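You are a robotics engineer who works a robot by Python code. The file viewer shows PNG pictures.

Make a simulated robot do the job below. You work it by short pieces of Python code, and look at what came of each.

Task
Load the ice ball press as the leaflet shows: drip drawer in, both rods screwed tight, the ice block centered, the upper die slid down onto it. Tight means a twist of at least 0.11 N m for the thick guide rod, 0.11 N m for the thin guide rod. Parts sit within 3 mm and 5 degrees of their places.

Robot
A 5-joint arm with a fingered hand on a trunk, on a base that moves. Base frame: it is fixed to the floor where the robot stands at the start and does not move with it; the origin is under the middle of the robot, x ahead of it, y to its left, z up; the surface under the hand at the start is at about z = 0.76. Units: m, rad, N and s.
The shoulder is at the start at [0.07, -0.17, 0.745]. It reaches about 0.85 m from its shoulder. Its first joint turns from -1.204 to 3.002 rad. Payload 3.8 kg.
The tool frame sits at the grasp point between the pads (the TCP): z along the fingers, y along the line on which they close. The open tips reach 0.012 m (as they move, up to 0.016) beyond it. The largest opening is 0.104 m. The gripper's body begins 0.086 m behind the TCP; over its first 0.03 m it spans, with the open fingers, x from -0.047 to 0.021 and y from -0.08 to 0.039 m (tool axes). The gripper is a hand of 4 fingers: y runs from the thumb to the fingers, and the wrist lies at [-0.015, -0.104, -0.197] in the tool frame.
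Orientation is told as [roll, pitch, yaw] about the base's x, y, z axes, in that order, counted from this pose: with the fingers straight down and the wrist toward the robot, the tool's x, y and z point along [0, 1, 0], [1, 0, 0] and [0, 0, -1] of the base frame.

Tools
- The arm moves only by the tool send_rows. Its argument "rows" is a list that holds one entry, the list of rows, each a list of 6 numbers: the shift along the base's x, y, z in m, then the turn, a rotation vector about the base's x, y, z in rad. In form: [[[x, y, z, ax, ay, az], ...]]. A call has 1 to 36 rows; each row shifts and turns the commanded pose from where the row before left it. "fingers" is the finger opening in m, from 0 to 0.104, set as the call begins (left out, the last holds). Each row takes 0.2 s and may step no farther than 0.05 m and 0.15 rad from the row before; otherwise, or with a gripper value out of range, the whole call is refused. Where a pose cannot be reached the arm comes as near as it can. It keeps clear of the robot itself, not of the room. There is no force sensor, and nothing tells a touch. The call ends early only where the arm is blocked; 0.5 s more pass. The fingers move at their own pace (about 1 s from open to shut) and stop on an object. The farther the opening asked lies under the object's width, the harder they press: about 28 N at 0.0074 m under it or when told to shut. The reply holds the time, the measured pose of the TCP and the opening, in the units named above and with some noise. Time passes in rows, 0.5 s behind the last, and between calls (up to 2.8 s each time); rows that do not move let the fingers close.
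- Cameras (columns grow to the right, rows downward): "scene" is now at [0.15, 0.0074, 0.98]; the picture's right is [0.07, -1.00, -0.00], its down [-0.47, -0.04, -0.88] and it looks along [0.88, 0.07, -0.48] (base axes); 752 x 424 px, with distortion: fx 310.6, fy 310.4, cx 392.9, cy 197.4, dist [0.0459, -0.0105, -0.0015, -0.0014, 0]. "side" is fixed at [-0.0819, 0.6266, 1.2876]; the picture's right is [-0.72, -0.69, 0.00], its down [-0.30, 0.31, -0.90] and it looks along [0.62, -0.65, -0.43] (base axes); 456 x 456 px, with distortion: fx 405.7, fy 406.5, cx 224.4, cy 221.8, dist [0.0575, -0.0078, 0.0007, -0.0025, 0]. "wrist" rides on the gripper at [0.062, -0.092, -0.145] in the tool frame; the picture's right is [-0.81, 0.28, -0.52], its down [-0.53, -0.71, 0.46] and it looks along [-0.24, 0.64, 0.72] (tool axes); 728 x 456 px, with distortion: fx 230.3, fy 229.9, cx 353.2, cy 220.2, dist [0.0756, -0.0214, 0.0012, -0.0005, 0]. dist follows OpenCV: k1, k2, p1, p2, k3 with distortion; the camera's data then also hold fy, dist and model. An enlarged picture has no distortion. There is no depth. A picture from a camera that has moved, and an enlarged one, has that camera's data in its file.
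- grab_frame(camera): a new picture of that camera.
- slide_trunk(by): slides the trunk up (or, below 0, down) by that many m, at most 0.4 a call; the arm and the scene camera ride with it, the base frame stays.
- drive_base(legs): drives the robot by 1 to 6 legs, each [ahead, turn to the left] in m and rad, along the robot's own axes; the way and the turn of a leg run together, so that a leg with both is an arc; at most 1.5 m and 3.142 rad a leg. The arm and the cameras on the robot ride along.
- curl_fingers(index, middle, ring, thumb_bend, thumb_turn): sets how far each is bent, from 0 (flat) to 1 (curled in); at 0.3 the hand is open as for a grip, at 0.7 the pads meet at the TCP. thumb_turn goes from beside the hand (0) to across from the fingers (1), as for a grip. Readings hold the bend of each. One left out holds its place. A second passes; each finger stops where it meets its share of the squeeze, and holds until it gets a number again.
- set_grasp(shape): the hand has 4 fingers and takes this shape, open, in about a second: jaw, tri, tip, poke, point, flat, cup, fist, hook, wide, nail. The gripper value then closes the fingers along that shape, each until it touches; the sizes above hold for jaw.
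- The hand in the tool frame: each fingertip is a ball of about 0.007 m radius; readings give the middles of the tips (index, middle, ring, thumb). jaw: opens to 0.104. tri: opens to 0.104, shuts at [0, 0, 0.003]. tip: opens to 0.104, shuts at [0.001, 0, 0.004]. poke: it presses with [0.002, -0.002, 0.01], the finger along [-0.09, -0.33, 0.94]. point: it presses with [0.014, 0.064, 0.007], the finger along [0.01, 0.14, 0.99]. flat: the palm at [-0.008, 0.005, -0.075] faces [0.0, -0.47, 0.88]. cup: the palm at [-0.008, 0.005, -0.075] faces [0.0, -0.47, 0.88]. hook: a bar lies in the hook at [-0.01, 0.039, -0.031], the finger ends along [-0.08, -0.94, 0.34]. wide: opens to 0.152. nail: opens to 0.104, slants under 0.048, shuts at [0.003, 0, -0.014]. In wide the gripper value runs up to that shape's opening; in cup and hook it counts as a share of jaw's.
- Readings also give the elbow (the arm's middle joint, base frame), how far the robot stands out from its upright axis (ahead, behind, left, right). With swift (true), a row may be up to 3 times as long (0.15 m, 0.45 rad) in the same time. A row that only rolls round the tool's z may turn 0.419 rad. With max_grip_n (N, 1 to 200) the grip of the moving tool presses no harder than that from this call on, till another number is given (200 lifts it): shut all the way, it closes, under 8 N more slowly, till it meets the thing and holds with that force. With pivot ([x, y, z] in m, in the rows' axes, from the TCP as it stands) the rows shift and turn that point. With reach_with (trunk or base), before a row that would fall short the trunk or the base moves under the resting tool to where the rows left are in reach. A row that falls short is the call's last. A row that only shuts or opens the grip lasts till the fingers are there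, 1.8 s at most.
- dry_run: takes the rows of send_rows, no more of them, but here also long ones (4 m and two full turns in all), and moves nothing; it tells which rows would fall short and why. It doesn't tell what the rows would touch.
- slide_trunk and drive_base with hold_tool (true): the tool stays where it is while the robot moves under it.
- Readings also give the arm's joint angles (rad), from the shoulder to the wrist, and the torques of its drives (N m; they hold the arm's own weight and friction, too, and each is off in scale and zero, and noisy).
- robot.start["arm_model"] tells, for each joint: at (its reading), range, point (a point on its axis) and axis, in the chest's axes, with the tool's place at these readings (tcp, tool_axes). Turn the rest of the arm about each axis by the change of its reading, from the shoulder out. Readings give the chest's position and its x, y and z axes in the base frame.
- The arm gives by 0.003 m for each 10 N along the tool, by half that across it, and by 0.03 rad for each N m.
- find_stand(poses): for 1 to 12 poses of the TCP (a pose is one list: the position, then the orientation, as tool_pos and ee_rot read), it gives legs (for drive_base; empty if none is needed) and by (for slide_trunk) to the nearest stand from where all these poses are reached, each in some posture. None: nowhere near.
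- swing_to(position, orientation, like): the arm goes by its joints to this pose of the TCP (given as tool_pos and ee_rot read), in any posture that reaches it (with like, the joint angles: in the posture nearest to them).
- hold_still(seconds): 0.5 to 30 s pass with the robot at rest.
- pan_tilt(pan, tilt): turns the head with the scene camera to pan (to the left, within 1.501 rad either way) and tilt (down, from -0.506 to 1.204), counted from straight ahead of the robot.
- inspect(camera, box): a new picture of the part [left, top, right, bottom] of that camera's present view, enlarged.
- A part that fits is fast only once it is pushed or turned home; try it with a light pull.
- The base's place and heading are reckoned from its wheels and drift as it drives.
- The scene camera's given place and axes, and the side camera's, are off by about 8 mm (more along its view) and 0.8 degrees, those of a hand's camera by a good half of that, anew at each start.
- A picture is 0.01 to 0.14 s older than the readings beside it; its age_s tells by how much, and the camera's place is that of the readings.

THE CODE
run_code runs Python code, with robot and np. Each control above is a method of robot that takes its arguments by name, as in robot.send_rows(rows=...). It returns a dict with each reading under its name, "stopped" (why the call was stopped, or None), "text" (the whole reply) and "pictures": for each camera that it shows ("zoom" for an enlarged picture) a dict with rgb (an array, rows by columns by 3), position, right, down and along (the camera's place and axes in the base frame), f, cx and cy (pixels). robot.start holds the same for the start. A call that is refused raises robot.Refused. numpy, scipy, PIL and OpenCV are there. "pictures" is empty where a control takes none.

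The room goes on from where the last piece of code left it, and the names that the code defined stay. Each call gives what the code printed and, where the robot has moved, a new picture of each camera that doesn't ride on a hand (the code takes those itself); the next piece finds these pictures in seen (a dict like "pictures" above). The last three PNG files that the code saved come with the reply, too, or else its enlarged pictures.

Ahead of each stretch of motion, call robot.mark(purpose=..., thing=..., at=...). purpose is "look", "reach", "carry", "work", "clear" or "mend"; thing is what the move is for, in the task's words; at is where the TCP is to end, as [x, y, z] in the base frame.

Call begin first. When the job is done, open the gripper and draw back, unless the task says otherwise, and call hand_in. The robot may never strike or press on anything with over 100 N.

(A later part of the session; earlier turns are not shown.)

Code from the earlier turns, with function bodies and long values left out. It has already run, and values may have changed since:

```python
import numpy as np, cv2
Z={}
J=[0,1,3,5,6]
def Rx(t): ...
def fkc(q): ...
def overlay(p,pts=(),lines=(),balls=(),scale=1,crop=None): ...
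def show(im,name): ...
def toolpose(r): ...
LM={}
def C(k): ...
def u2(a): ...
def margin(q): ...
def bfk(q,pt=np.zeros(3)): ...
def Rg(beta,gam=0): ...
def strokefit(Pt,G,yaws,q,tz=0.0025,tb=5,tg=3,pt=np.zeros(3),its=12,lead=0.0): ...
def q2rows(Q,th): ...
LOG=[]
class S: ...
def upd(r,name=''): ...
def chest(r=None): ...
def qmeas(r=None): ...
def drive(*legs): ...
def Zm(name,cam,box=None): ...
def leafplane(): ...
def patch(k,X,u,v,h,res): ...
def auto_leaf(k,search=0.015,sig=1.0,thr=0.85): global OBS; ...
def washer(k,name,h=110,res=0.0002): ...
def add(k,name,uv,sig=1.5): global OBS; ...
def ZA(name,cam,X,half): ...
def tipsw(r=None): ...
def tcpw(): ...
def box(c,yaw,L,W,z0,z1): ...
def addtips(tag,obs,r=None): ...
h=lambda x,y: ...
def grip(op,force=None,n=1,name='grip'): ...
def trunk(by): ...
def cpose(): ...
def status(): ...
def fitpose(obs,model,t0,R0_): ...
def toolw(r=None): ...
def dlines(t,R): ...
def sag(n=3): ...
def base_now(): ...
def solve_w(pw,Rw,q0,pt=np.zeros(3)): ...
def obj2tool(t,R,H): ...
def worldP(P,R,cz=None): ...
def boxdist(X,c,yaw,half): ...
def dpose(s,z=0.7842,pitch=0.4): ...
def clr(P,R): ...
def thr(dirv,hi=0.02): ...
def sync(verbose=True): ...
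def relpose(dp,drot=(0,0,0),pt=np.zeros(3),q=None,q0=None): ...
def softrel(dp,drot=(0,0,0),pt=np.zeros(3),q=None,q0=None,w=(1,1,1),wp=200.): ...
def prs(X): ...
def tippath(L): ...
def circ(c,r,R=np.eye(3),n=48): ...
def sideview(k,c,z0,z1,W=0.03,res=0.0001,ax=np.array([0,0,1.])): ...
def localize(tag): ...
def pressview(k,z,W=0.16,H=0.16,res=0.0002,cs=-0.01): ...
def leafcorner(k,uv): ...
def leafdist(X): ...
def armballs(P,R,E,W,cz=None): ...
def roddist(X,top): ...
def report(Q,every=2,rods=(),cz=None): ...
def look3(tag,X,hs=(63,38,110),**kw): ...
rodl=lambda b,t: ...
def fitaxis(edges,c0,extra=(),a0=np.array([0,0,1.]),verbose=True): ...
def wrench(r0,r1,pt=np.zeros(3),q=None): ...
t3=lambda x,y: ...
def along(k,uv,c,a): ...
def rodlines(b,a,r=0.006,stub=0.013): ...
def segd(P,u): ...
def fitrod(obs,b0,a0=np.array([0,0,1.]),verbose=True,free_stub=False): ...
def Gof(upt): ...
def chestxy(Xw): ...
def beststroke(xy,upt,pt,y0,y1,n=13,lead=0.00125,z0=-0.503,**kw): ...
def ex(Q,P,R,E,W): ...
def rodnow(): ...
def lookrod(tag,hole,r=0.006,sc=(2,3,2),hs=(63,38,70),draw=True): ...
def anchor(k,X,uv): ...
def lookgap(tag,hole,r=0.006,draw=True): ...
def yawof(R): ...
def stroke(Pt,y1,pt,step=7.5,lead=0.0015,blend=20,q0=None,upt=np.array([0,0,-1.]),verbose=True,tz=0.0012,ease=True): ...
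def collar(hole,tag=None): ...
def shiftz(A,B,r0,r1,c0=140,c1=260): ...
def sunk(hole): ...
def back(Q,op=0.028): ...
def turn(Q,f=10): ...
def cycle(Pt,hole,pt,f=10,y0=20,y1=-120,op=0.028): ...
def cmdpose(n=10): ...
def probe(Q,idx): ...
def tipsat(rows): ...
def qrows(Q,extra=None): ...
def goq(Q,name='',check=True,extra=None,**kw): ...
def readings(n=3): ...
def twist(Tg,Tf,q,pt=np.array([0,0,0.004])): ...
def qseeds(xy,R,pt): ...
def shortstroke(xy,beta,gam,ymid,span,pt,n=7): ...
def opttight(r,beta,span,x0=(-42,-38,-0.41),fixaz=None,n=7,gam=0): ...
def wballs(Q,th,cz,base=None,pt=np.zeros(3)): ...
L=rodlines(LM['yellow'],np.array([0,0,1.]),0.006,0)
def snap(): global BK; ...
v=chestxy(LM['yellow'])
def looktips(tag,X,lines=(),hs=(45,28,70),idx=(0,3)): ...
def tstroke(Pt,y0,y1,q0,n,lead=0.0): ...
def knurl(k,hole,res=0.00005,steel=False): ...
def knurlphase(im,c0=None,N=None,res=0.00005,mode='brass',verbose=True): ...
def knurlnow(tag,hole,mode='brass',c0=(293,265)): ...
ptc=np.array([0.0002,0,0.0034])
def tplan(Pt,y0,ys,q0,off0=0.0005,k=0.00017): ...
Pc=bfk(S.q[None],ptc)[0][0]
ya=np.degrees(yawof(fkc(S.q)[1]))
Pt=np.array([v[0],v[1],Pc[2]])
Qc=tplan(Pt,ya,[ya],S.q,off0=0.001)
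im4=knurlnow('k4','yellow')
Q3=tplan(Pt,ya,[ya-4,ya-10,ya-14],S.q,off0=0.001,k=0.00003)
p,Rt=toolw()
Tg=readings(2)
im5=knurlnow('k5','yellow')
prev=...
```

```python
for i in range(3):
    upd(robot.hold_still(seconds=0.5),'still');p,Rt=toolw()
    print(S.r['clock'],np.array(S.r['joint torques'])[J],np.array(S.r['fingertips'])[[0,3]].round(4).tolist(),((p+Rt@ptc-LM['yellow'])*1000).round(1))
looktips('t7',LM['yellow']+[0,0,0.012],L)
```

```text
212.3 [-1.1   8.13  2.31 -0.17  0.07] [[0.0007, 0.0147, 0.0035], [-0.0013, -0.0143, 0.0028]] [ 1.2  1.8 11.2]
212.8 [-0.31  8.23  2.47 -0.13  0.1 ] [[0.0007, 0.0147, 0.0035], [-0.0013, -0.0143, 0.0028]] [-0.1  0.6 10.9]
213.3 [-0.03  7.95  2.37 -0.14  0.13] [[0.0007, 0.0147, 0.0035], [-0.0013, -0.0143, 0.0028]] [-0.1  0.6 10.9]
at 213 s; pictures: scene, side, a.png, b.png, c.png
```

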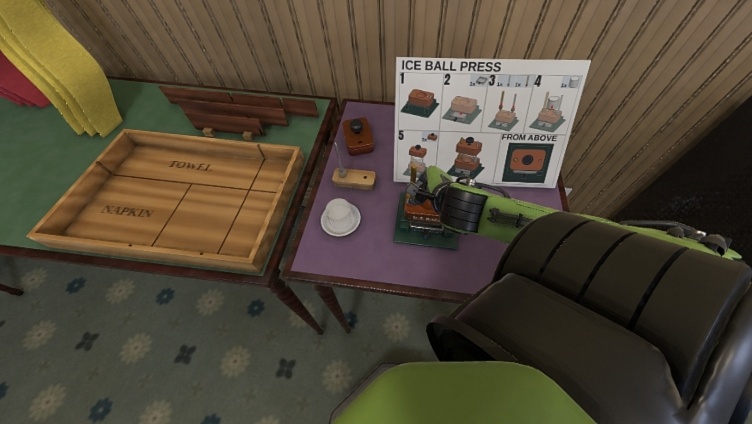

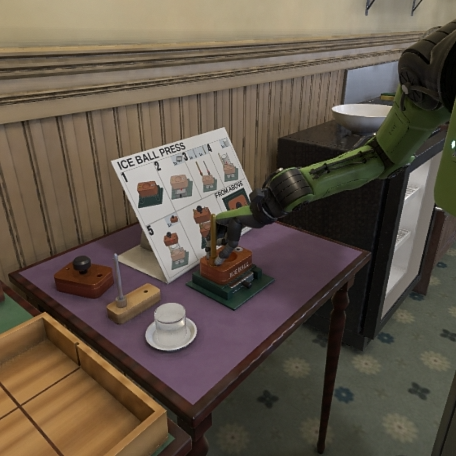

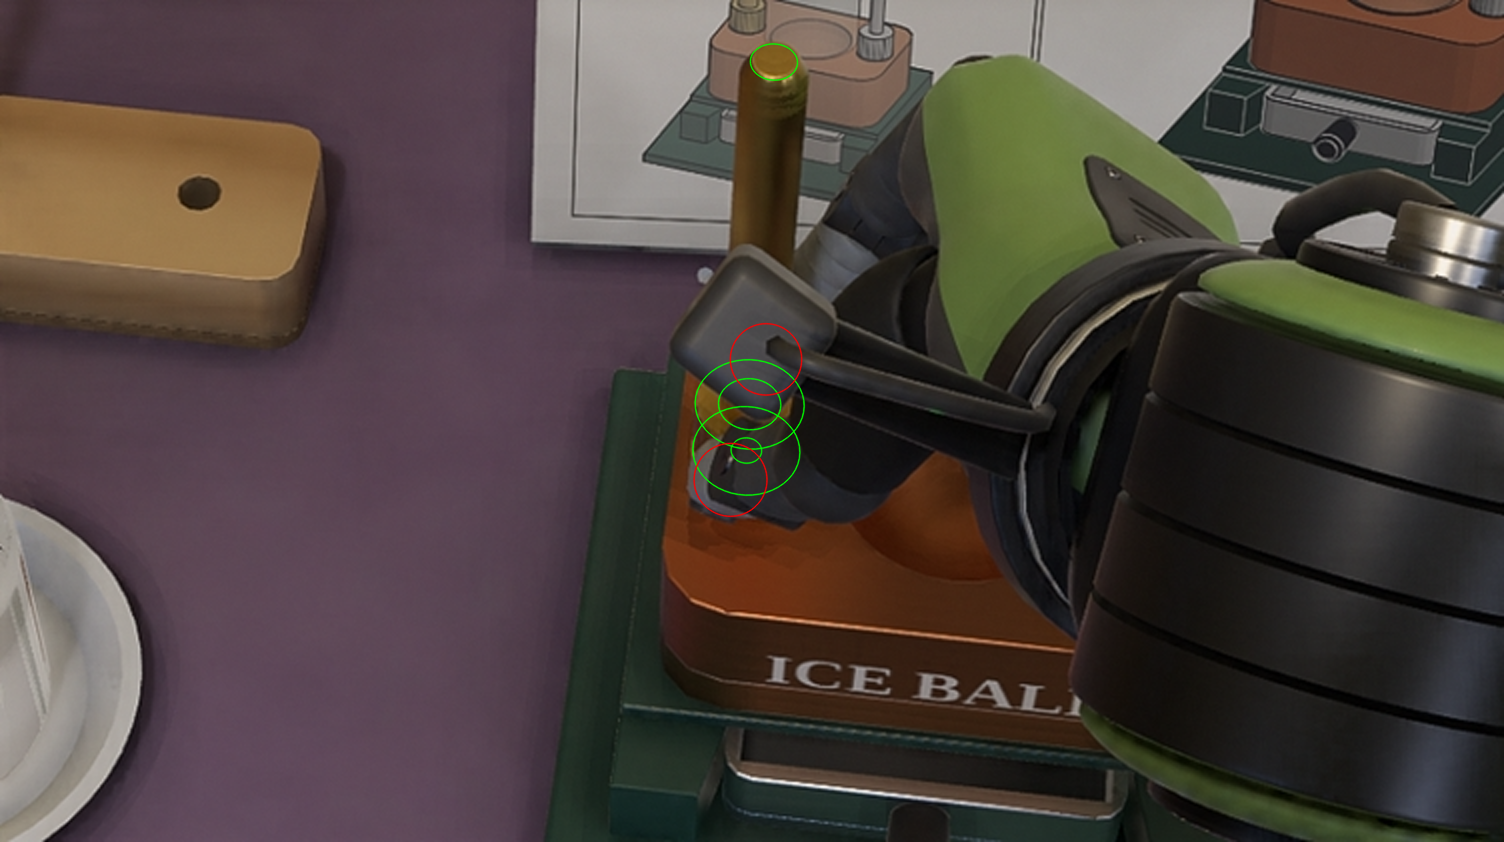

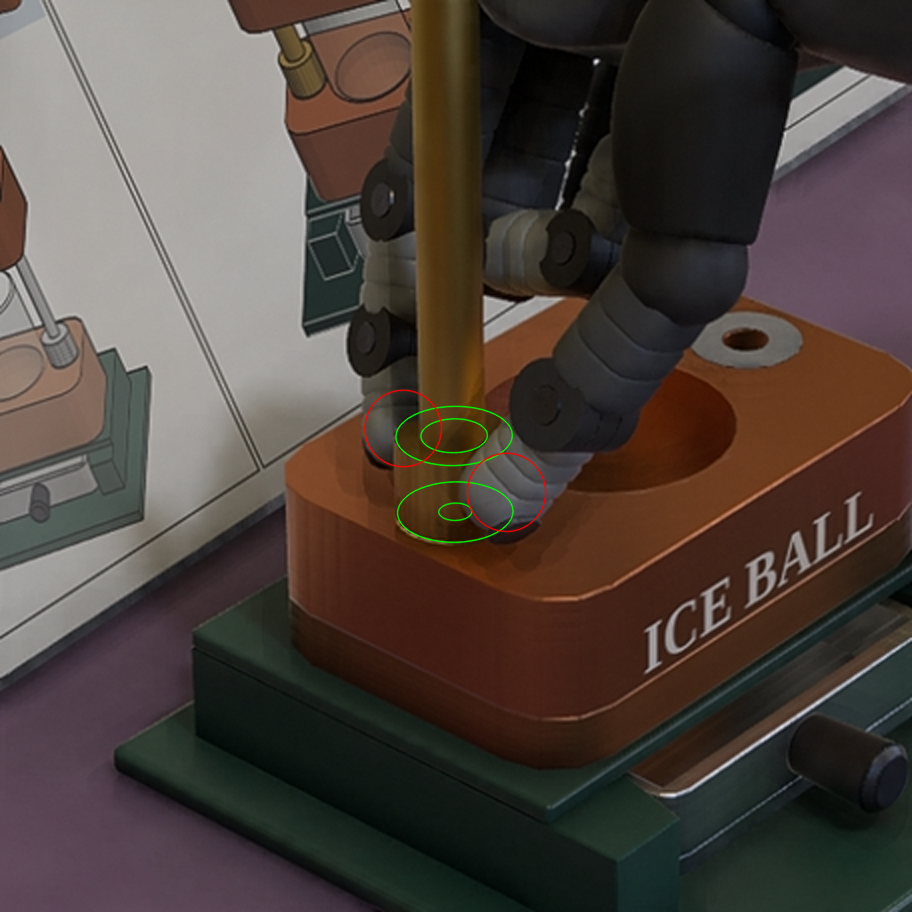

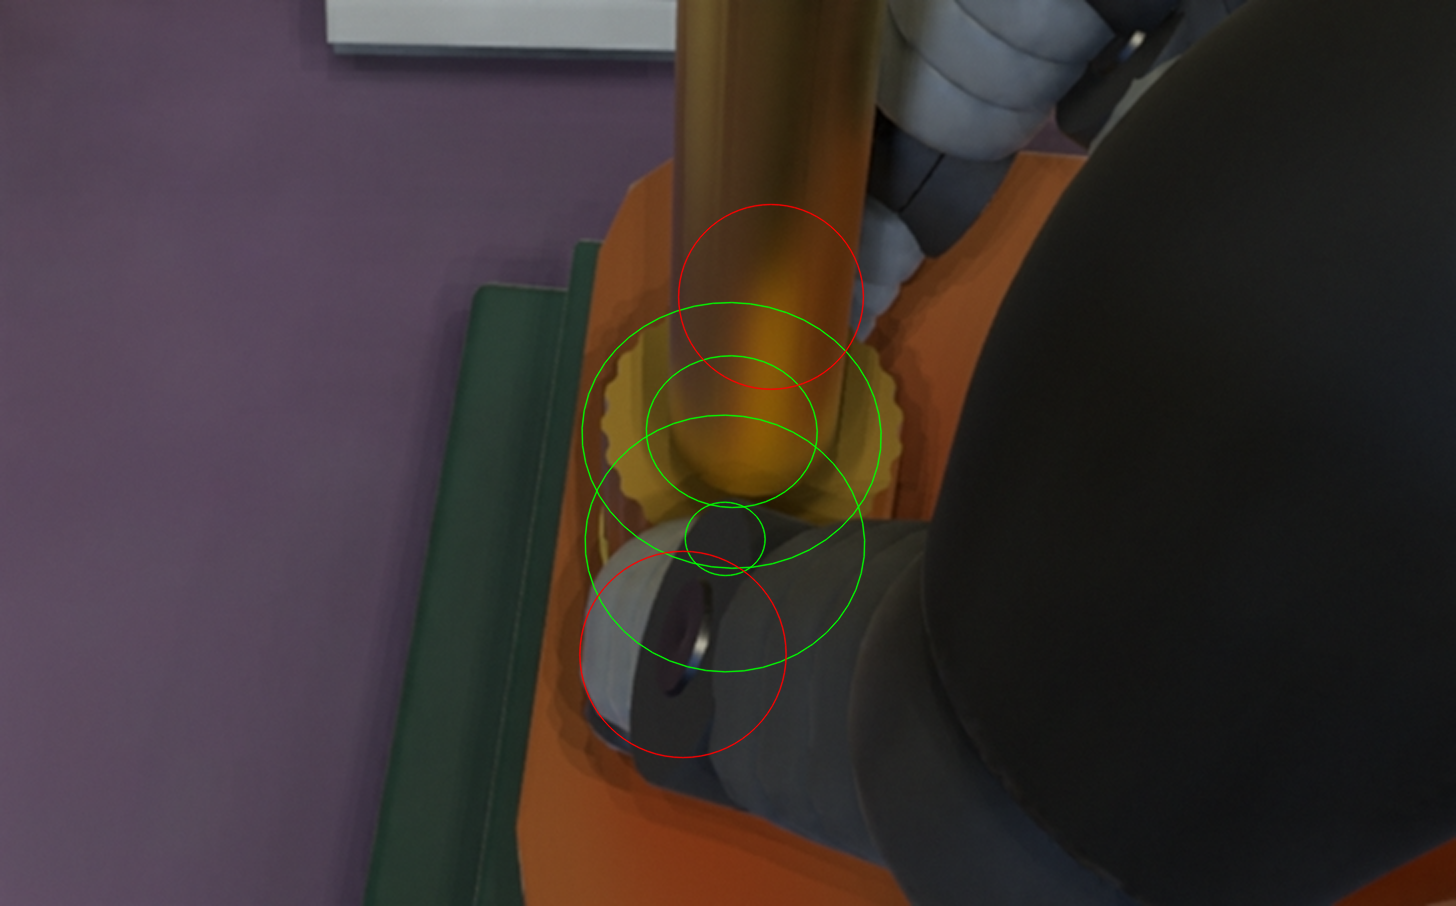

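```python
TgAll=np.array([np.array(r_['joint torques'])[J] for n,r_ in LOG[-6:]])
grip(0.034);Tf=readings(3);print(Tf)
for t in TgAll:twist(t[None],Tf,qmeas(),pt=np.array([-0.0005,0,0.003]))
twist(TgAll[-3:],Tf,qmeas(),pt=np.array([-0.0005,0,0.003]))
im6=knurlnow('k6','yellow');show(im6,'a.png')
P_,R_,Jm,_,_=bfk(qmeas()[None],ptc);Rt=R_[0];ex_=u2(yawof(Rt)+np.pi/2);ey_=u2(yawof(Rt))
print('per N lateral',(Jm[0][:3].T@ex_).round(3),'closing',(Jm[0][:3].T@ey_).round(3),'up',Jm[0][2].round(3),'per Nm cw',(-Jm[0][5]).round(2),'Mx',(Jm[0][3:].T@ex_).round(2),'My',(Jm[0][3:].T@ey_).round(2))
```

```text
t 214.7 tcp [0.456  0.0918 0.8402] rpy [30.3 -0.1 -8.7] open 0.0344 | cz 1.2366 (1.2361) th 52.21 | meas-cmd [-0.2 -0.9 -0.7] [ 0.15 -0.03  0.17] dq [-0.006  0.009  0.     0.005  0.008] tau [0.83 7.61 3.09 0.34 0.08]
   tips [[-0.0002, 0.0239, 0.0041], [-0.0083, -0.0035, -0.0476], [-0.0262, -0.0075, -0.0556], [-0.0012, -0.026, 0.004]] [0.56, 0.94, 0.95, 0.56, 1.0]
[[0.83 7.61 3.09 0.34 0.08]
 [0.39 8.07 3.01 0.3  0.07]
 [0.55 7.71 3.47 0.3  0.12]
 [0.61 7.82 2.98 0.34 0.09]]
dtau [-1.58 -0.67 -1.64 -0.99 -0.21] force (tool) [-4.7  0.2  0.2] moment [-0.004  0.003  0.045] sd of twist 0.060 res [ 0.57 -0.44  0.03 -0.02 -0.  ]
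dtau [-1.58 -0.66 -1.13 -0.68 -0.16] force (tool) [-3.6 -0.7  0.7] moment [-0.002  0.002  0.016] sd of twist 0.060 res [ 0.28 -0.22  0.01 -0.01 -0.  ]
dtau [-1.76  0.27 -0.94 -0.52 -0.05] force (tool) [-2.5  0.   0.1] moment [ 0.004 -0.003 -0.05 ] sd of twist 0.060 res [-0.62  0.46 -0.04  0.02  0.  ]
dtau [-1.7   0.33 -0.83 -0.49 -0.02] force (tool) [-2.2 -0.  -0.1] moment [ 0.005 -0.004 -0.078] sd of twist 0.060 res [-0.67  0.5  -0.04  0.02  0.  ]
dtau [-0.9   0.43 -0.67 -0.45  0.01] force (tool) [-1.6  0.7 -1. ] moment [ 0.003 -0.002 -0.072] sd of twist 0.060 res [-0.38  0.29 -0.02  0.01  0.  ]
dtau [-0.62  0.15 -0.77 -0.46  0.04] force (tool) [-1.5  0.8 -0.3] moment [ 0.001 -0.001 -0.12 ] sd of twist 0.060 res [-0.11  0.08 -0.01  0.    0.  ]
dtau [-1.08  0.3  -0.75 -0.47  0.01] force (tool) [-1.8  0.5 -0.5] moment [ 0.003 -0.002 -0.09 ] sd of twist 0.060 res [-0.39  0.29 -0.02  0.01  0.  ]
centre [312.  288.8] r 10.48 mm used 283 N 24 amp 4.2 phase cw 4.8 of 15.0
per N lateral [ 0.348 -0.018  0.225  0.194  0.028] closing [ 0.194  0.207 -0.263 -0.076  0.012] up [0.325 0.151 0.298 0.085 0.027] per Nm cw [-0.   -0.49 -0.66 -0.66  0.69] Mx [-0.49 -0.76  0.    0.    0.4 ] My [ 0.87 -0.42  0.75  0.75  0.6 ]
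at 216 s; pictures: scene, side, a.png
```

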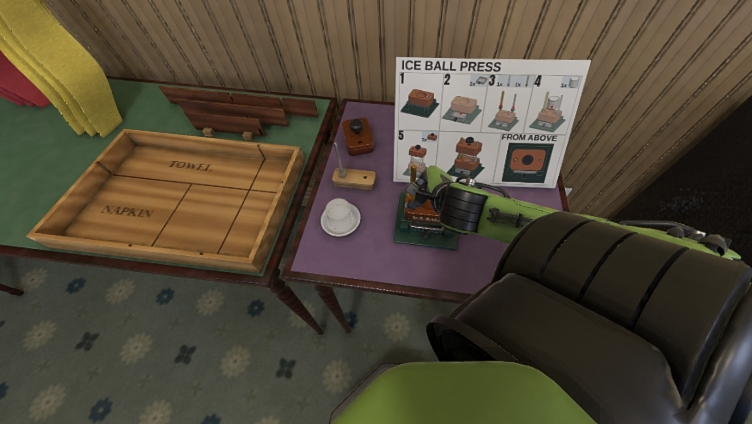

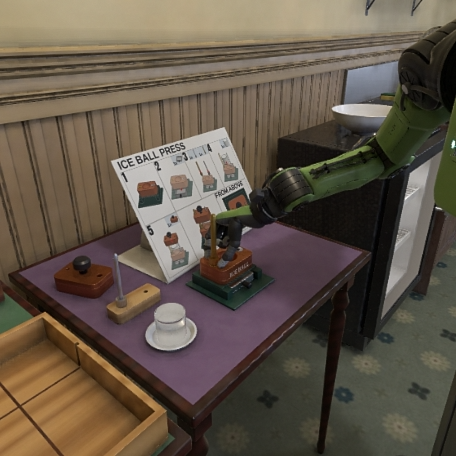

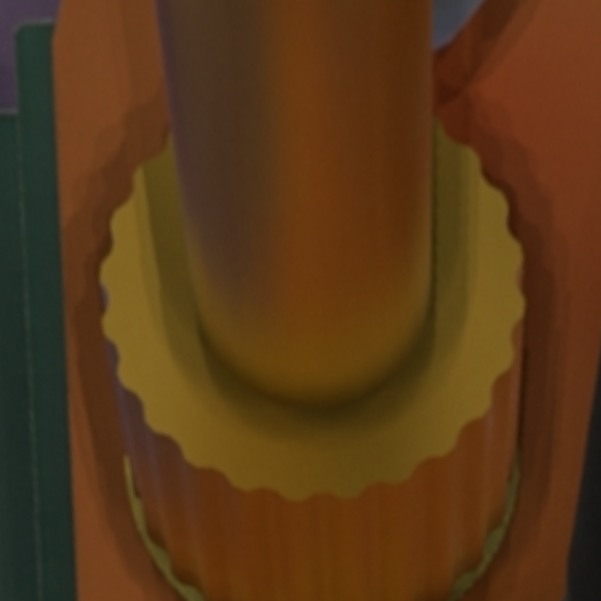

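```python
for k in('k0','k1','k2','t4_w','k3','k4','t6_w','k5','t7_w','k6'):
    p=Z[k];pp,Rt=toolpose(p['reading']);print(k,round(p['f'],1),round(p['cx'],1),round(p['cy'],1),(Rt.T@np.array(p['along'])).round(3),p.get('age_s'),p['reading']['clock'])
def toolview(k,ref='k0'):
    p,q=Z[k],Z[ref];K=lambda p:np.array([[p['f'],0,p['cx']],[0,p['f'],p['cy']],[0,0,1.]])
    return cv2.warpPerspective(p['rgb'],K(q)@np.linalg.inv(K(p)),(728,456))
ks=('k0','k1','k2','t4_w','k4','k5','t7_w','k6')
V=[toolview(k)[100:456,230:560].copy() for k in ks]
for im,k in zip(V,ks):
    cv2.putText(im,k,(5,20),0,0.7,(0,255,255),2)
    for x in range(40,330,20):cv2.line(im,(x,330),(x,340),(0,255,0),1)
show(cv2.resize(np.vstack([np.hstack(V[:4]),np.hstack(V[4:])]),None,fx=1.4,fy=1.4),'a.png')
```

```text
k0 1382.2 400.5 -87.0 [-0.242  0.647  0.723] 0.016 201.3
k1 1382.2 388.6 -98.8 [-0.245  0.644  0.725] 0.019 203.1
k2 1382.2 412.3 -87.0 [-0.244  0.646  0.723] 0.037 203.8
t4_w 1199.0 405.6 -14.2 [-0.244  0.646  0.723] 0.037 203.8
k3 1382.2 394.3 -98.8 [-0.245  0.643  0.725] 0.017 207.1
k4 1371.8 365.0 -87.7 [-0.243  0.645  0.724] 0.041 209.7
t6_w 1206.1 364.6 -49.3 [-0.243  0.645  0.724] 0.041 209.7
k5 1382.2 376.8 -87.0 [-0.244  0.646  0.724] 0.032 211.8
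t7_w 1201.6 380.3 -45.6 [-0.243  0.646  0.724] 0.031 213.3
k6 1382.2 376.8 -87.0 [-0.246  0.644  0.724] 0.033 216.2
at 216 s; pictures: a.png
```

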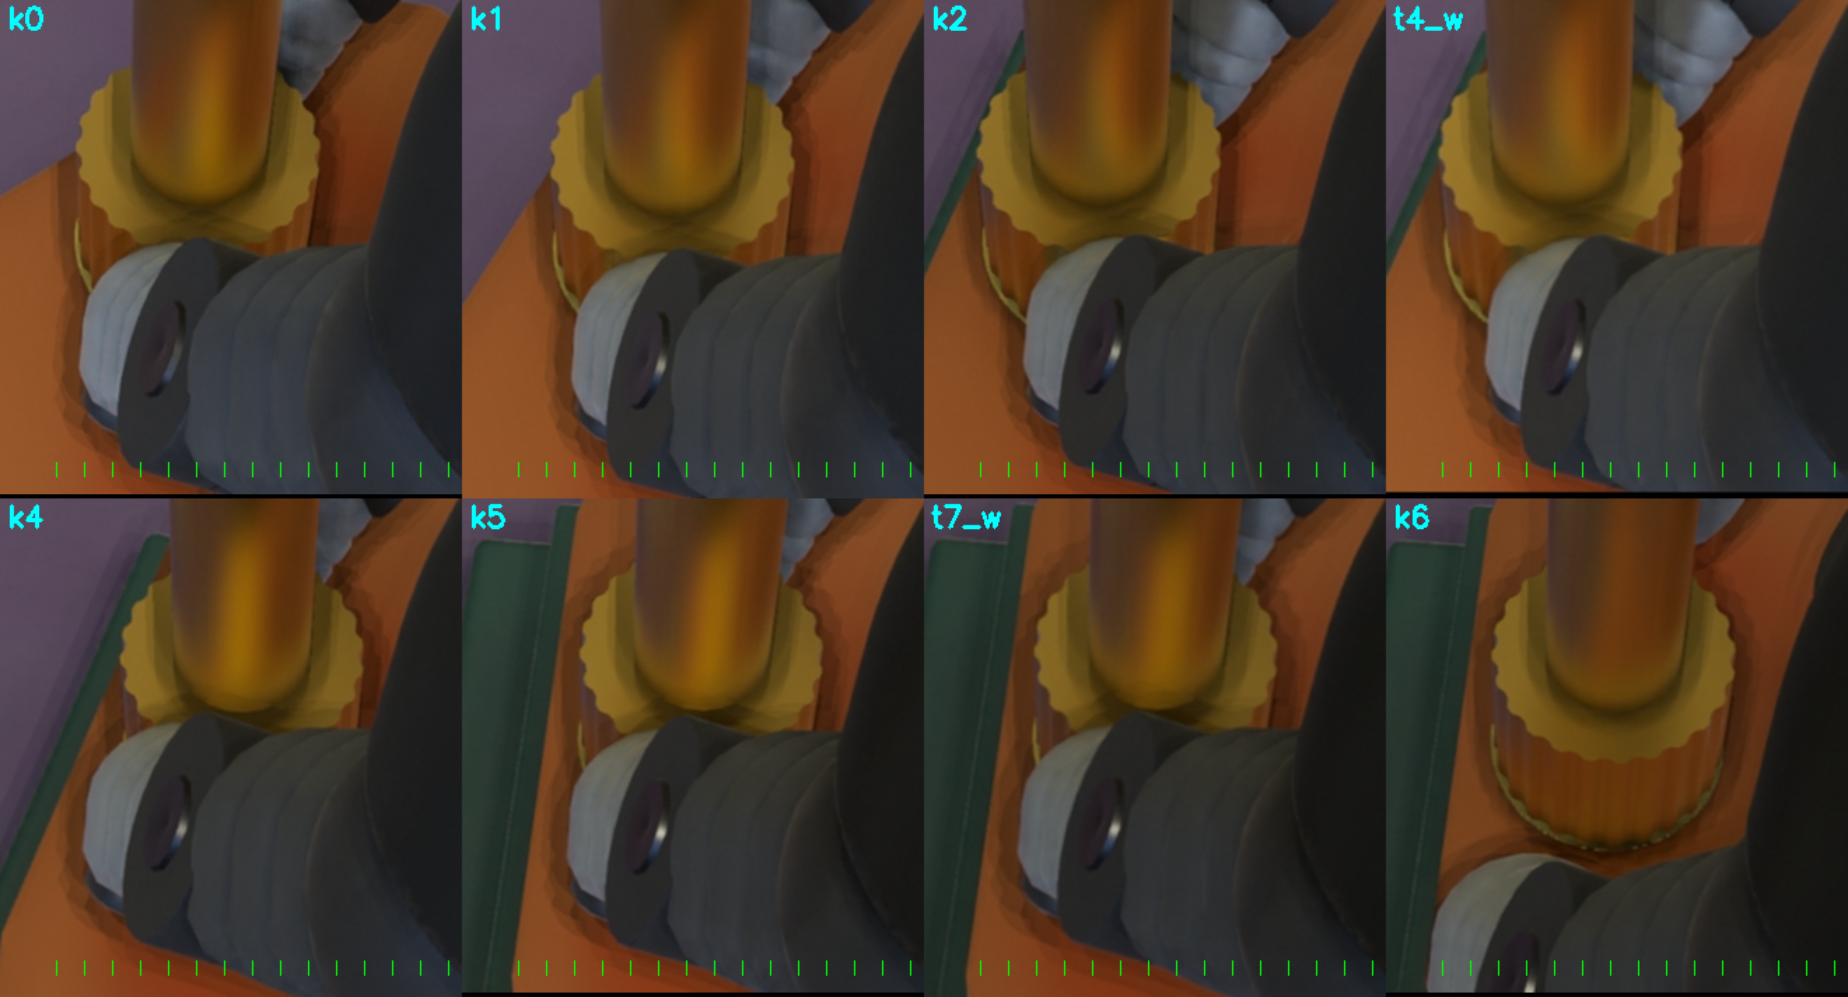

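```python
def tplan2(Pt,ys,q0,lat,up,beta=30,pt=None,tb=3):
    Q=[q0];B=[];pt=ptc if pt is None else pt
    for y,a,u_0 in zip(ys,lat,up):
        tg=Pt+u2(np.radians(y+90))*a+[0,0,u_0]
        q,b=strokefit(tg,Rg(beta,0),np.radians([y]),Q[-1][None],pt=pt,its=30,tz=0.0003,tb=tb,tg=2);Q.append(q[0]);B.append(b[0]*[.3,.3,.3,tb,2,.5])
    B=np.array(B);print('dz',B[:,2].round(1),'\nb',B[:,3].round(1),'\ng',B[:,4].round(1),'\nmargin',min(margin(q) for q in Q).round(2),'dq',abs(np.diff(Q,axis=0)).max(0).round(2));return np.array(Q)
ys=np.linspace(-61,-5,9)[1:]
Qb=tplan2(Pt,ys,S.q,np.linspace(0.0014,0,9)[1:],np.linspace(0,0.001,9)[1:])
ys=np.linspace(-5,-80,11)[1:]
Qx=tplan2(Pt,ys,Qb[-1],0*ys,0*ys+0.001)
for n,r_ in LOG[-4:]:
    p,Rt=toolw(r_);print(((p+Rt@ptc-LM['yellow'])*1000).round(1))
print(((bfk(S.q[None],ptc)[0][0]-Pt)*1000).round(1))
```

```text
dz [ 0.  -0.  -0.  -0.   0.   0.  -0.  -0.1] 
b [-1.5 -2.1 -1.7 -0.5  1.   1.5  0.2  3.4] 
g [ 1.1  1.1  0.7  0.2 -0.3 -0.9  1.2  5.1] 
margin 0.25 dq [0.08 0.13 0.07 0.18 0.15]
dz [-0.  0.  0. -0. -0. -0.  0. -0. -0. -0.] 
b [ 0.1  2.2  1.1 -0.6 -1.7 -1.9 -0.8  0.7  1.8  2.6] 
g [ 0.7 -1.  -0.4  0.2  0.7  1.   0.7 -0.9 -3.4 -6.2] 
margin 0.23 dq [0.09 0.14 0.08 0.19 0.17]
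[ 0.4  0.2 10.9]
[ 0.4  0.3 11. ]
[ 0.3  0.3 10.9]
[ 0.4  0.3 10.9]
[ 1.2  0.7 -0. ]
at 216 s; pictures: none, as the robot has not moved
```

```python
ys=-61+48*np.array([0.5,1.5,2.5,3.5,4.5,5.5,6.5,7])/7
Qb=tplan2(Pt,ys,S.q,np.linspace(0.0014,0.0003,9)[1:],np.linspace(0,0.001,9)[1:])
goq(Qb,'back');p,Rt=toolw();print(((p+Rt@ptc-LM['yellow'])*1000).round(1))
im7=knurlnow('k7','yellow')
def panels(ks):
    V=[toolview(k)[100:456,230:560].copy() for k in ks]
    for im,k in zip(V,ks):
        cv2.putText(im,k,(5,20),0,0.7,(0,255,255),2)
        for x in range(40,330,20):cv2.line(im,(x,330),(x,340),(0,255,0),1)
    show(cv2.resize(np.hstack(V),None,fx=1.4,fy=1.4),'a.png')
panels(('k0','k6','k7'))
fr=np.array([7,19,31,43,49.])/49
Qx=tplan2(Pt,-13-49*fr,S.q,0.0003+0.003*fr,0.001+0.001*fr)
print(robot.dry_run(rows=[qrows(Qx)[0].tolist()])['text'])
```

```text
dz [ 0. -0. -0. -0.  0.  0.  0. -0.] 
b [-0.8 -1.9 -2.1 -1.3  0.1  1.4  0.5  0.1] 
g [ 0.7  1.2  0.9  0.5 -0.  -0.5 -0.8  0.6] 
margin 0.25 dq [0.08 0.13 0.07 0.17 0.07]
t 218.2 tcp [0.4569 0.0912 0.8419] rpy [30.1 -0.6 39.1] open 0.0344 | cz 1.2366 (1.2364) th 52.21 | meas-cmd [-0.4 -0.6  0. ] [ 0.16  0.11 -0.05] dq [ 0.001 -0.002 -0.004  0.007  0.001] tau [3.78 8.55 0.73 0.21 0.03]
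[-0.1 -0.8 12.6]
centre [268.4 267.1] r 10.55 mm used 282 N 24 amp 4.3 phase cw 4.7 of 15.0
dz [ 0. -0. -0.  0.  0.] 
b [ 1.7 -0.4 -2.3 -1.3 -0. ] 
g [-0.9  0.1  1.   1.   0. ] 
margin 0.24 dq [0.12 0.23 0.08 0.29 0.11]
every row is in reach
fingertips at the last pose, as now bent (base frame): [[0.481, 0.093, 0.839], [0.448, 0.064, 0.879], [0.442, 0.047, 0.877], [0.431, 0.1, 0.839]]
at 218 s; pictures: scene, side, a.png
```

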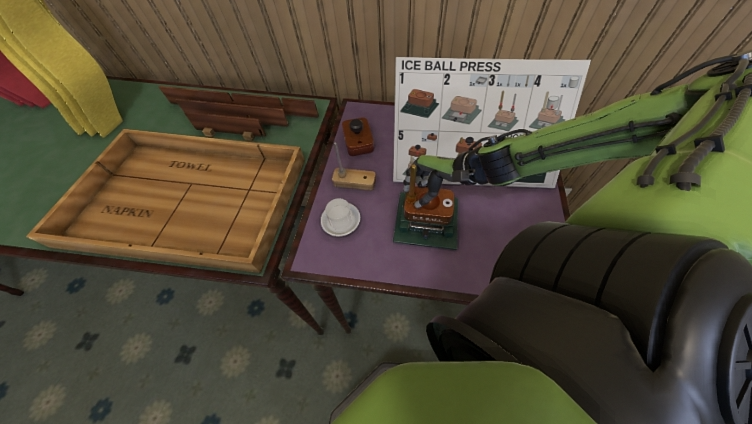

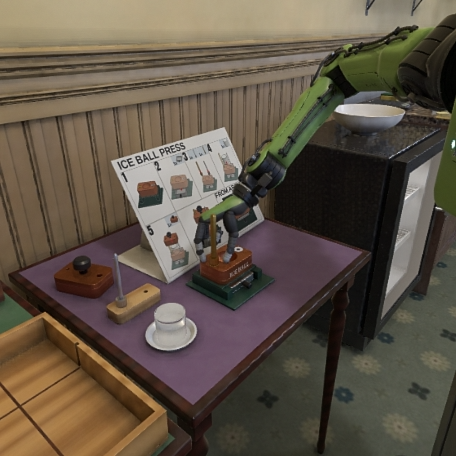

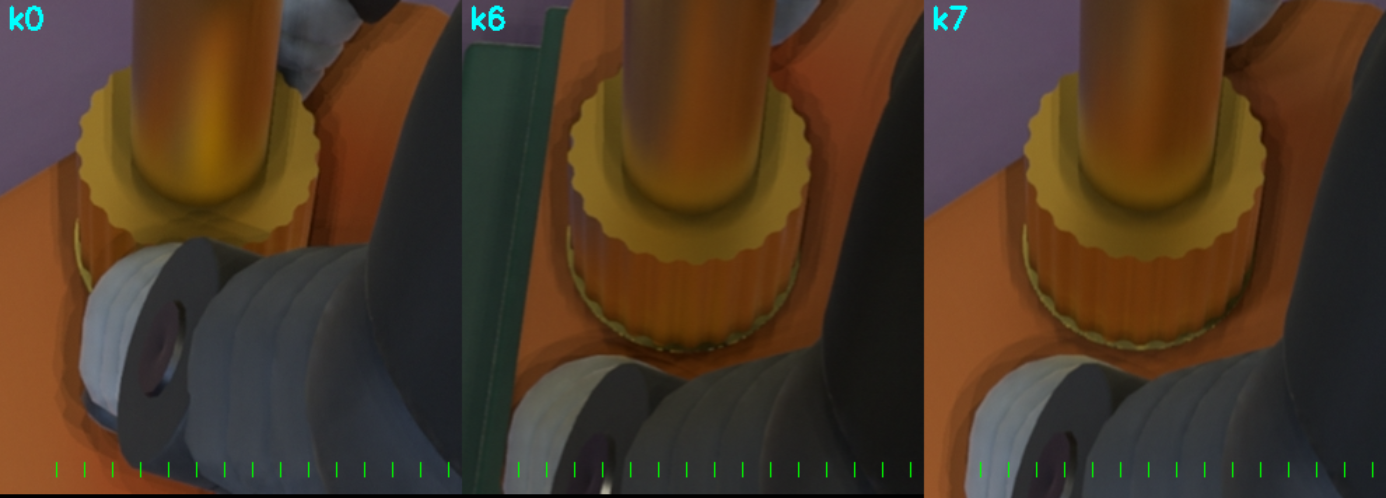

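```python
grip(0.0,200)
im8=knurlnow('k8','yellow')
goq(Qx,'twist',swift=True);print(S.r['fingertips'],S.r['opening'])
im9=knurlnow('k9','yellow');Tg=readings(1);im10=knurlnow('k10','yellow');print(Tg)
panels(('k8','k9','k10'));show(np.hstack([im8,im9,im10]),'b.png')
ZA('k9s','side',LM['yellow']+[0,0,0.012],38);show(overlay(C('k9s'),scale=2,lines=L+[circ(LM['white'],0.011)]),'c.png')
```

```text
t 219.5 tcp [0.4589 0.0919 0.8404] rpy [30.3 -0.5 39.1] open 0.0178 | cz 1.2366 (1.2356) th 52.21 | meas-cmd [ 1.6  0.  -1.5] [ 0.18  0.27 -0.05] dq [ 0.001 -0.002 -0.004  0.006  0.003] tau [3.88 8.4  0.55 0.38 0.12]
   tips [[0.0034, 0.0133, 0.0036], [-0.0096, -0.0035, -0.0497], [-0.0248, -0.0075, -0.0572], [-0.0005, -0.015, 0.0022]] [0.65, 0.94, 0.96, 0.63, 1.0]
centre [272.2 272.2] r 10.54 mm used 224 N 24 amp 4.2 phase cw 4.8 of 15.0
t 220.9 tcp [0.4546 0.0936 0.8425] rpy [30.3  0.2 -9.5] open 0.0136 | cz 1.2366 (1.2359) th 52.21 | meas-cmd [-2.1 -1.  -0.4] [0.33 0.2  0.28] dq [-0.012  0.011  0.003  0.012  0.017] tau [-0.3   6.26  2.66  0.21  0.04]
[[0.0021, 0.0157, 0.0047], [-0.0088, -0.0022, -0.0593], [-0.0259, -0.0036, -0.0652], [-0.006, -0.0118, 0.0011]] 0.0136
centre [302.5 266.5] r 10.47 mm used 225 N 24 amp 4.4 phase cw 15.0 of 15.0
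centre [302.1 266.3] r 10.47 mm used 223 N 24 amp 4.3 phase cw 15.0 of 15.0
[[-0.3   6.26  2.66  0.21  0.04]
 [-0.6   7.55  2.88  0.39  0.19]]
at 221 s; pictures: scene, side, a.png, b.png, c.png
```

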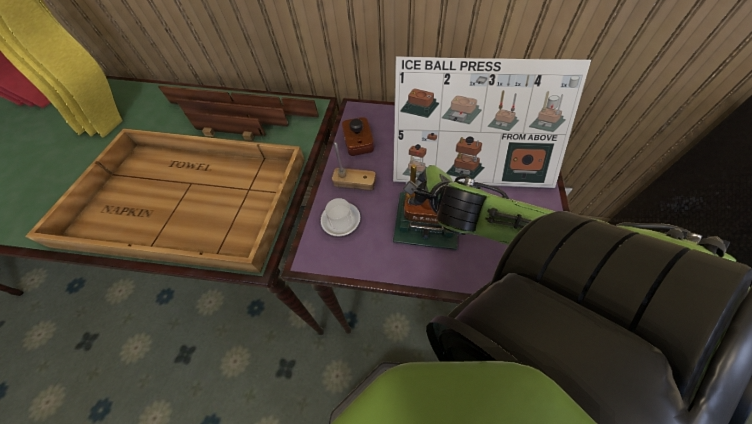

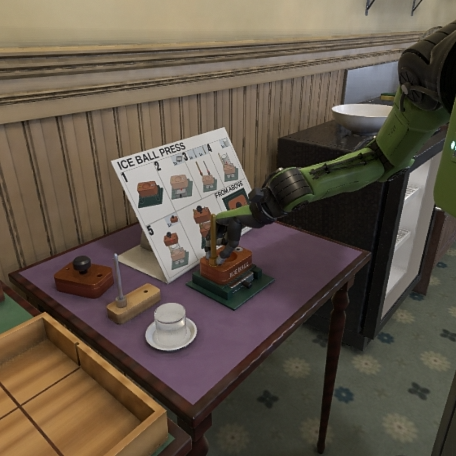

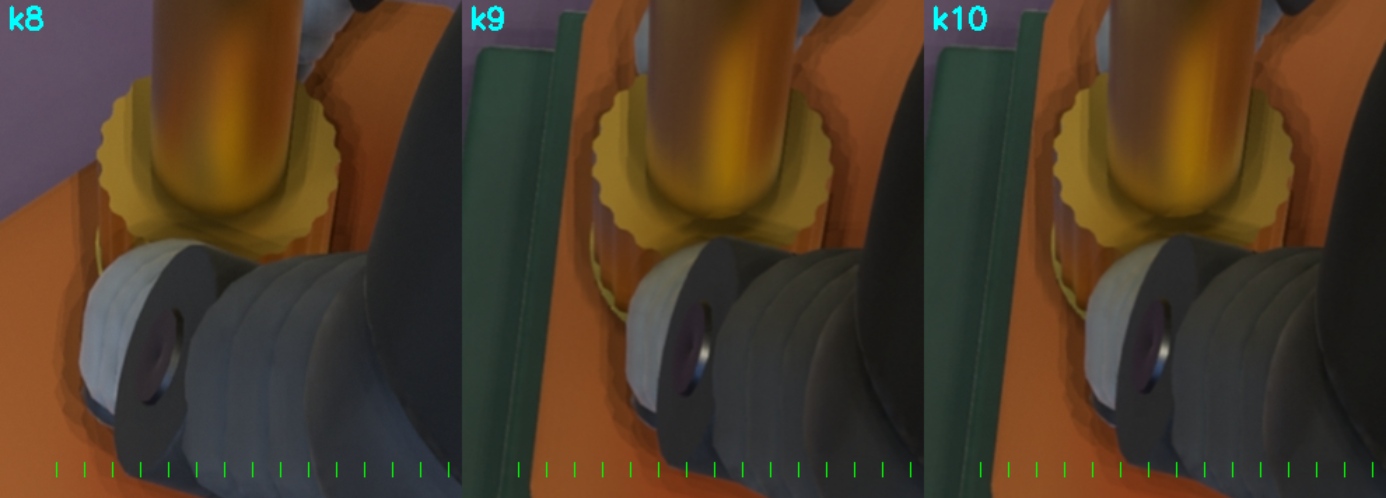

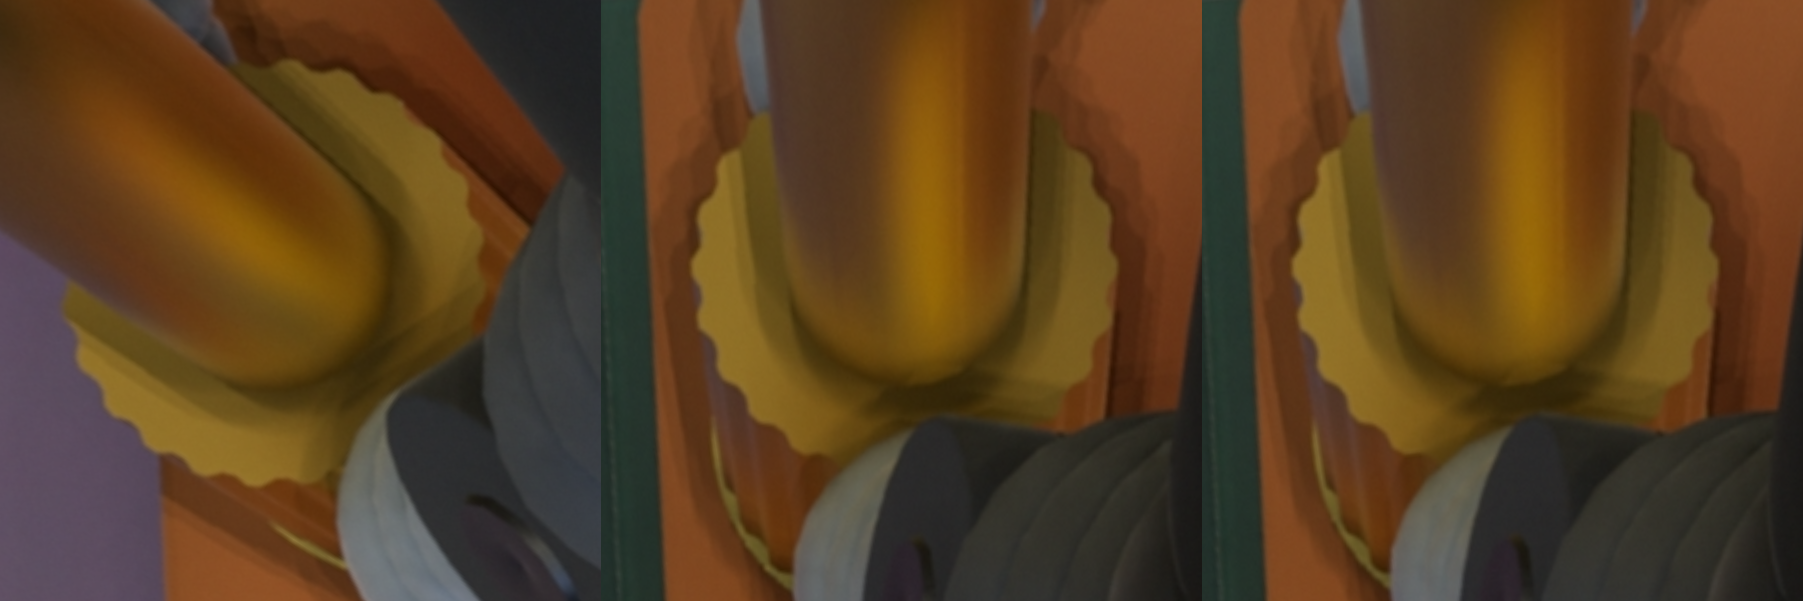

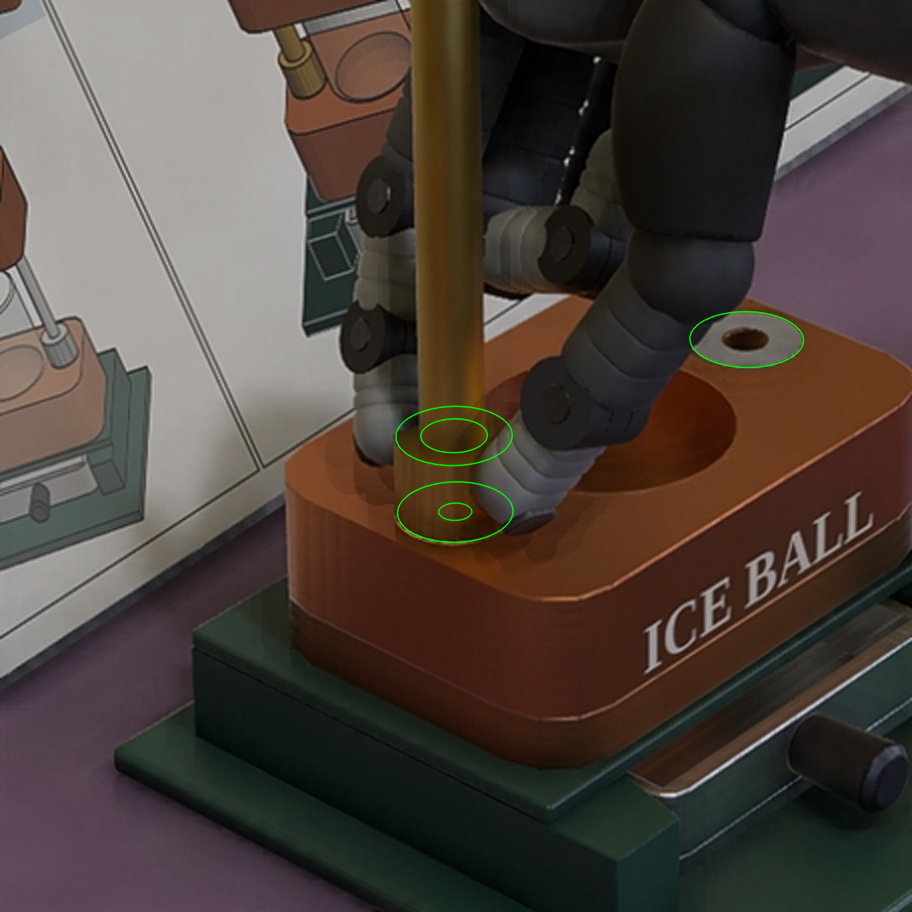

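```python
for i in range(5):
    upd(robot.hold_still(seconds=0.5),'still')
    print(S.r['clock'],np.array(S.r['joint torques'])[J],np.array(S.r['fingertips'])[[0,3]].round(4).tolist())
    if i in(1,4):knurlnow('k1%d'%i,'yellow')
panels(('k9','k10','k11','k14'))
TgAll=np.array([np.array(r_['joint torques'])[J] for n,r_ in LOG[-7:]])
for t in TgAll:twist(t[None],Tf,qmeas(),pt=np.array([-0.002,0,0.003]))
```

```text
221.9 [0.43 7.74 3.69 0.66 0.24] [[0.0021, 0.0157, 0.0047], [-0.0033, -0.0128, 0.0007]]
222.4 [0.17 7.55 3.41 0.68 0.24] [[0.0005, 0.0152, 0.0043], [-0.0033, -0.0128, 0.0007]]
centre [300.9 264.4] r 10.44 mm used 213 N 24 amp 4.2 phase cw 4.6 of 15.0
222.9 [-1.26  7.54  3.77 -0.26  0.15] [[0.0005, 0.0106, 0.0034], [0.0162, 0.0016, -0.0052]]
223.5 [-4.07  7.67  0.57 -2.26 -0.18] [[0.0022, 0.0062, 0.0014], [0.0086, 0.0003, -0.0032]]
224.0 [-5.76  6.39 -0.76 -2.38 -0.32] [[0.0016, 0.0035, 0.0012], [0.011, 0.0009, -0.0022]]
centre [289.3 284.2] r 10.53 mm used 123 N 24 amp 0.6 phase cw 8.8 of 15.0
dtau [-0.9  -1.54 -0.48 -0.11 -0.05] force (tool) [-1.3 -2.3  3.7] moment [-0.003  0.003 -0.085] sd of twist 0.060 res [ 0.54 -0.42  0.02 -0.02 -0.  ]
dtau [-1.19 -0.25 -0.26  0.07  0.1 ] force (tool) [ 0.  -1.2  2.8] moment [ 0.005 -0.004 -0.182] sd of twist 0.060 res [-0.7   0.49 -0.04  0.03  0.  ]
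dtau [-0.16 -0.06  0.55  0.34  0.15] force (tool) [ 1.5 -1.3  1. ] moment [ 0.003 -0.003 -0.163] sd of twist 0.060 res [-0.5   0.36 -0.03  0.02  0.  ]
dtau [-0.42 -0.25  0.27  0.36  0.15] force (tool) [ 1.4 -1.3  2.6] moment [ 0.004 -0.003 -0.181] sd of twist 0.060 res [-0.57  0.4  -0.03  0.02  0.  ]
dtau [-1.86 -0.26  0.63 -0.58  0.06] force (tool) [-2.9 -4.1 -4.7] moment [ 0.002 -0.001 -0.246] sd of twist 0.060 res [-0.27  0.2  -0.    0.01  0.  ]
dtau [-4.66 -0.13 -2.57 -2.58 -0.27] force (tool) [-11.3  -1.3  -6.7] moment [-0.001  0.001 -0.166] sd of twist 0.060 res [ 0.15 -0.11  0.01 -0.01 -0.  ]
dtau [-6.36 -1.41 -3.9  -2.7  -0.41] force (tool) [-13.1  -2.3  -0.1] moment [-0.001  0.001 -0.144] sd of twist 0.060 res [ 0.14 -0.14 -0.01 -0.   -0.  ]
at 224 s; pictures: scene, side, a.png
```

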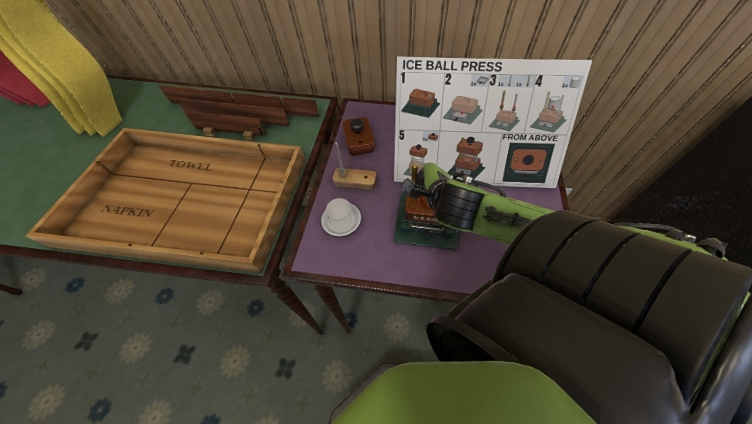

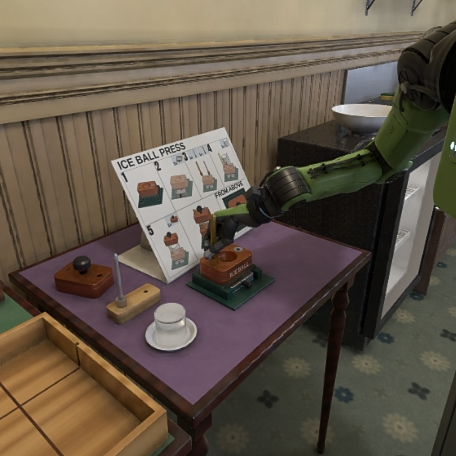

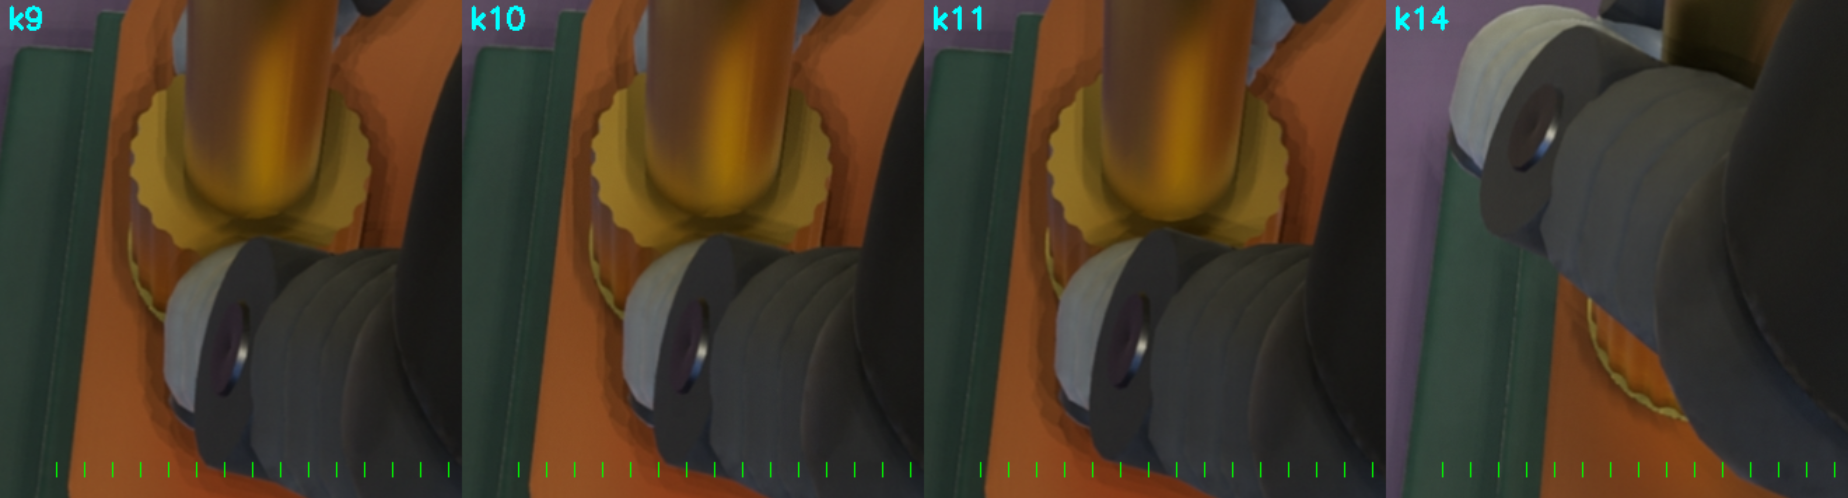

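```python
robot.mark(purpose='clear',thing='thick guide rod',at=[0.458,0.09,1.01])
grip(0.04)
im15=knurlnow('k15','yellow');panels(('k6','k15'))
ZA('k15s','side',LM['yellow']+[0,0,0.05],45);ZA('k15c','scene',LM['yellow']+[0,0,0.03],63)
show(overlay(C('k15s'),scale=2,lines=L+[circ(LM['white'],0.011)]),'b.png');show(overlay(C('k15c'),scale=2,lines=L+[circ(LM['white'],0.011)]),'c.png')
```

```text
t 225.5 tcp [0.4566 0.0948 0.8431] rpy [30.1  0.  -9.7] open 0.0417 | cz 1.2366 (1.2342) th 52.22 | meas-cmd [-0.3  0.1  0.2] [0.12 0.   0.04] dq [-0.005  0.008  0.003  0.004  0.008] tau [0.6  7.23 2.99 0.29 0.04]
   tips [[-0.0003, 0.0282, 0.0043], [-0.0091, -0.0048, -0.0476], [-0.0243, -0.0063, -0.0546], [0.0, -0.0278, 0.0031]] [0.54, 0.93, 0.95, 0.53, 1.0]
centre [311.  300.1] r 10.50 mm used 283 N 24 amp 4.3 phase cw 4.5 of 15.0
at 225 s; pictures: scene, side, a.png, b.png, c.png
```

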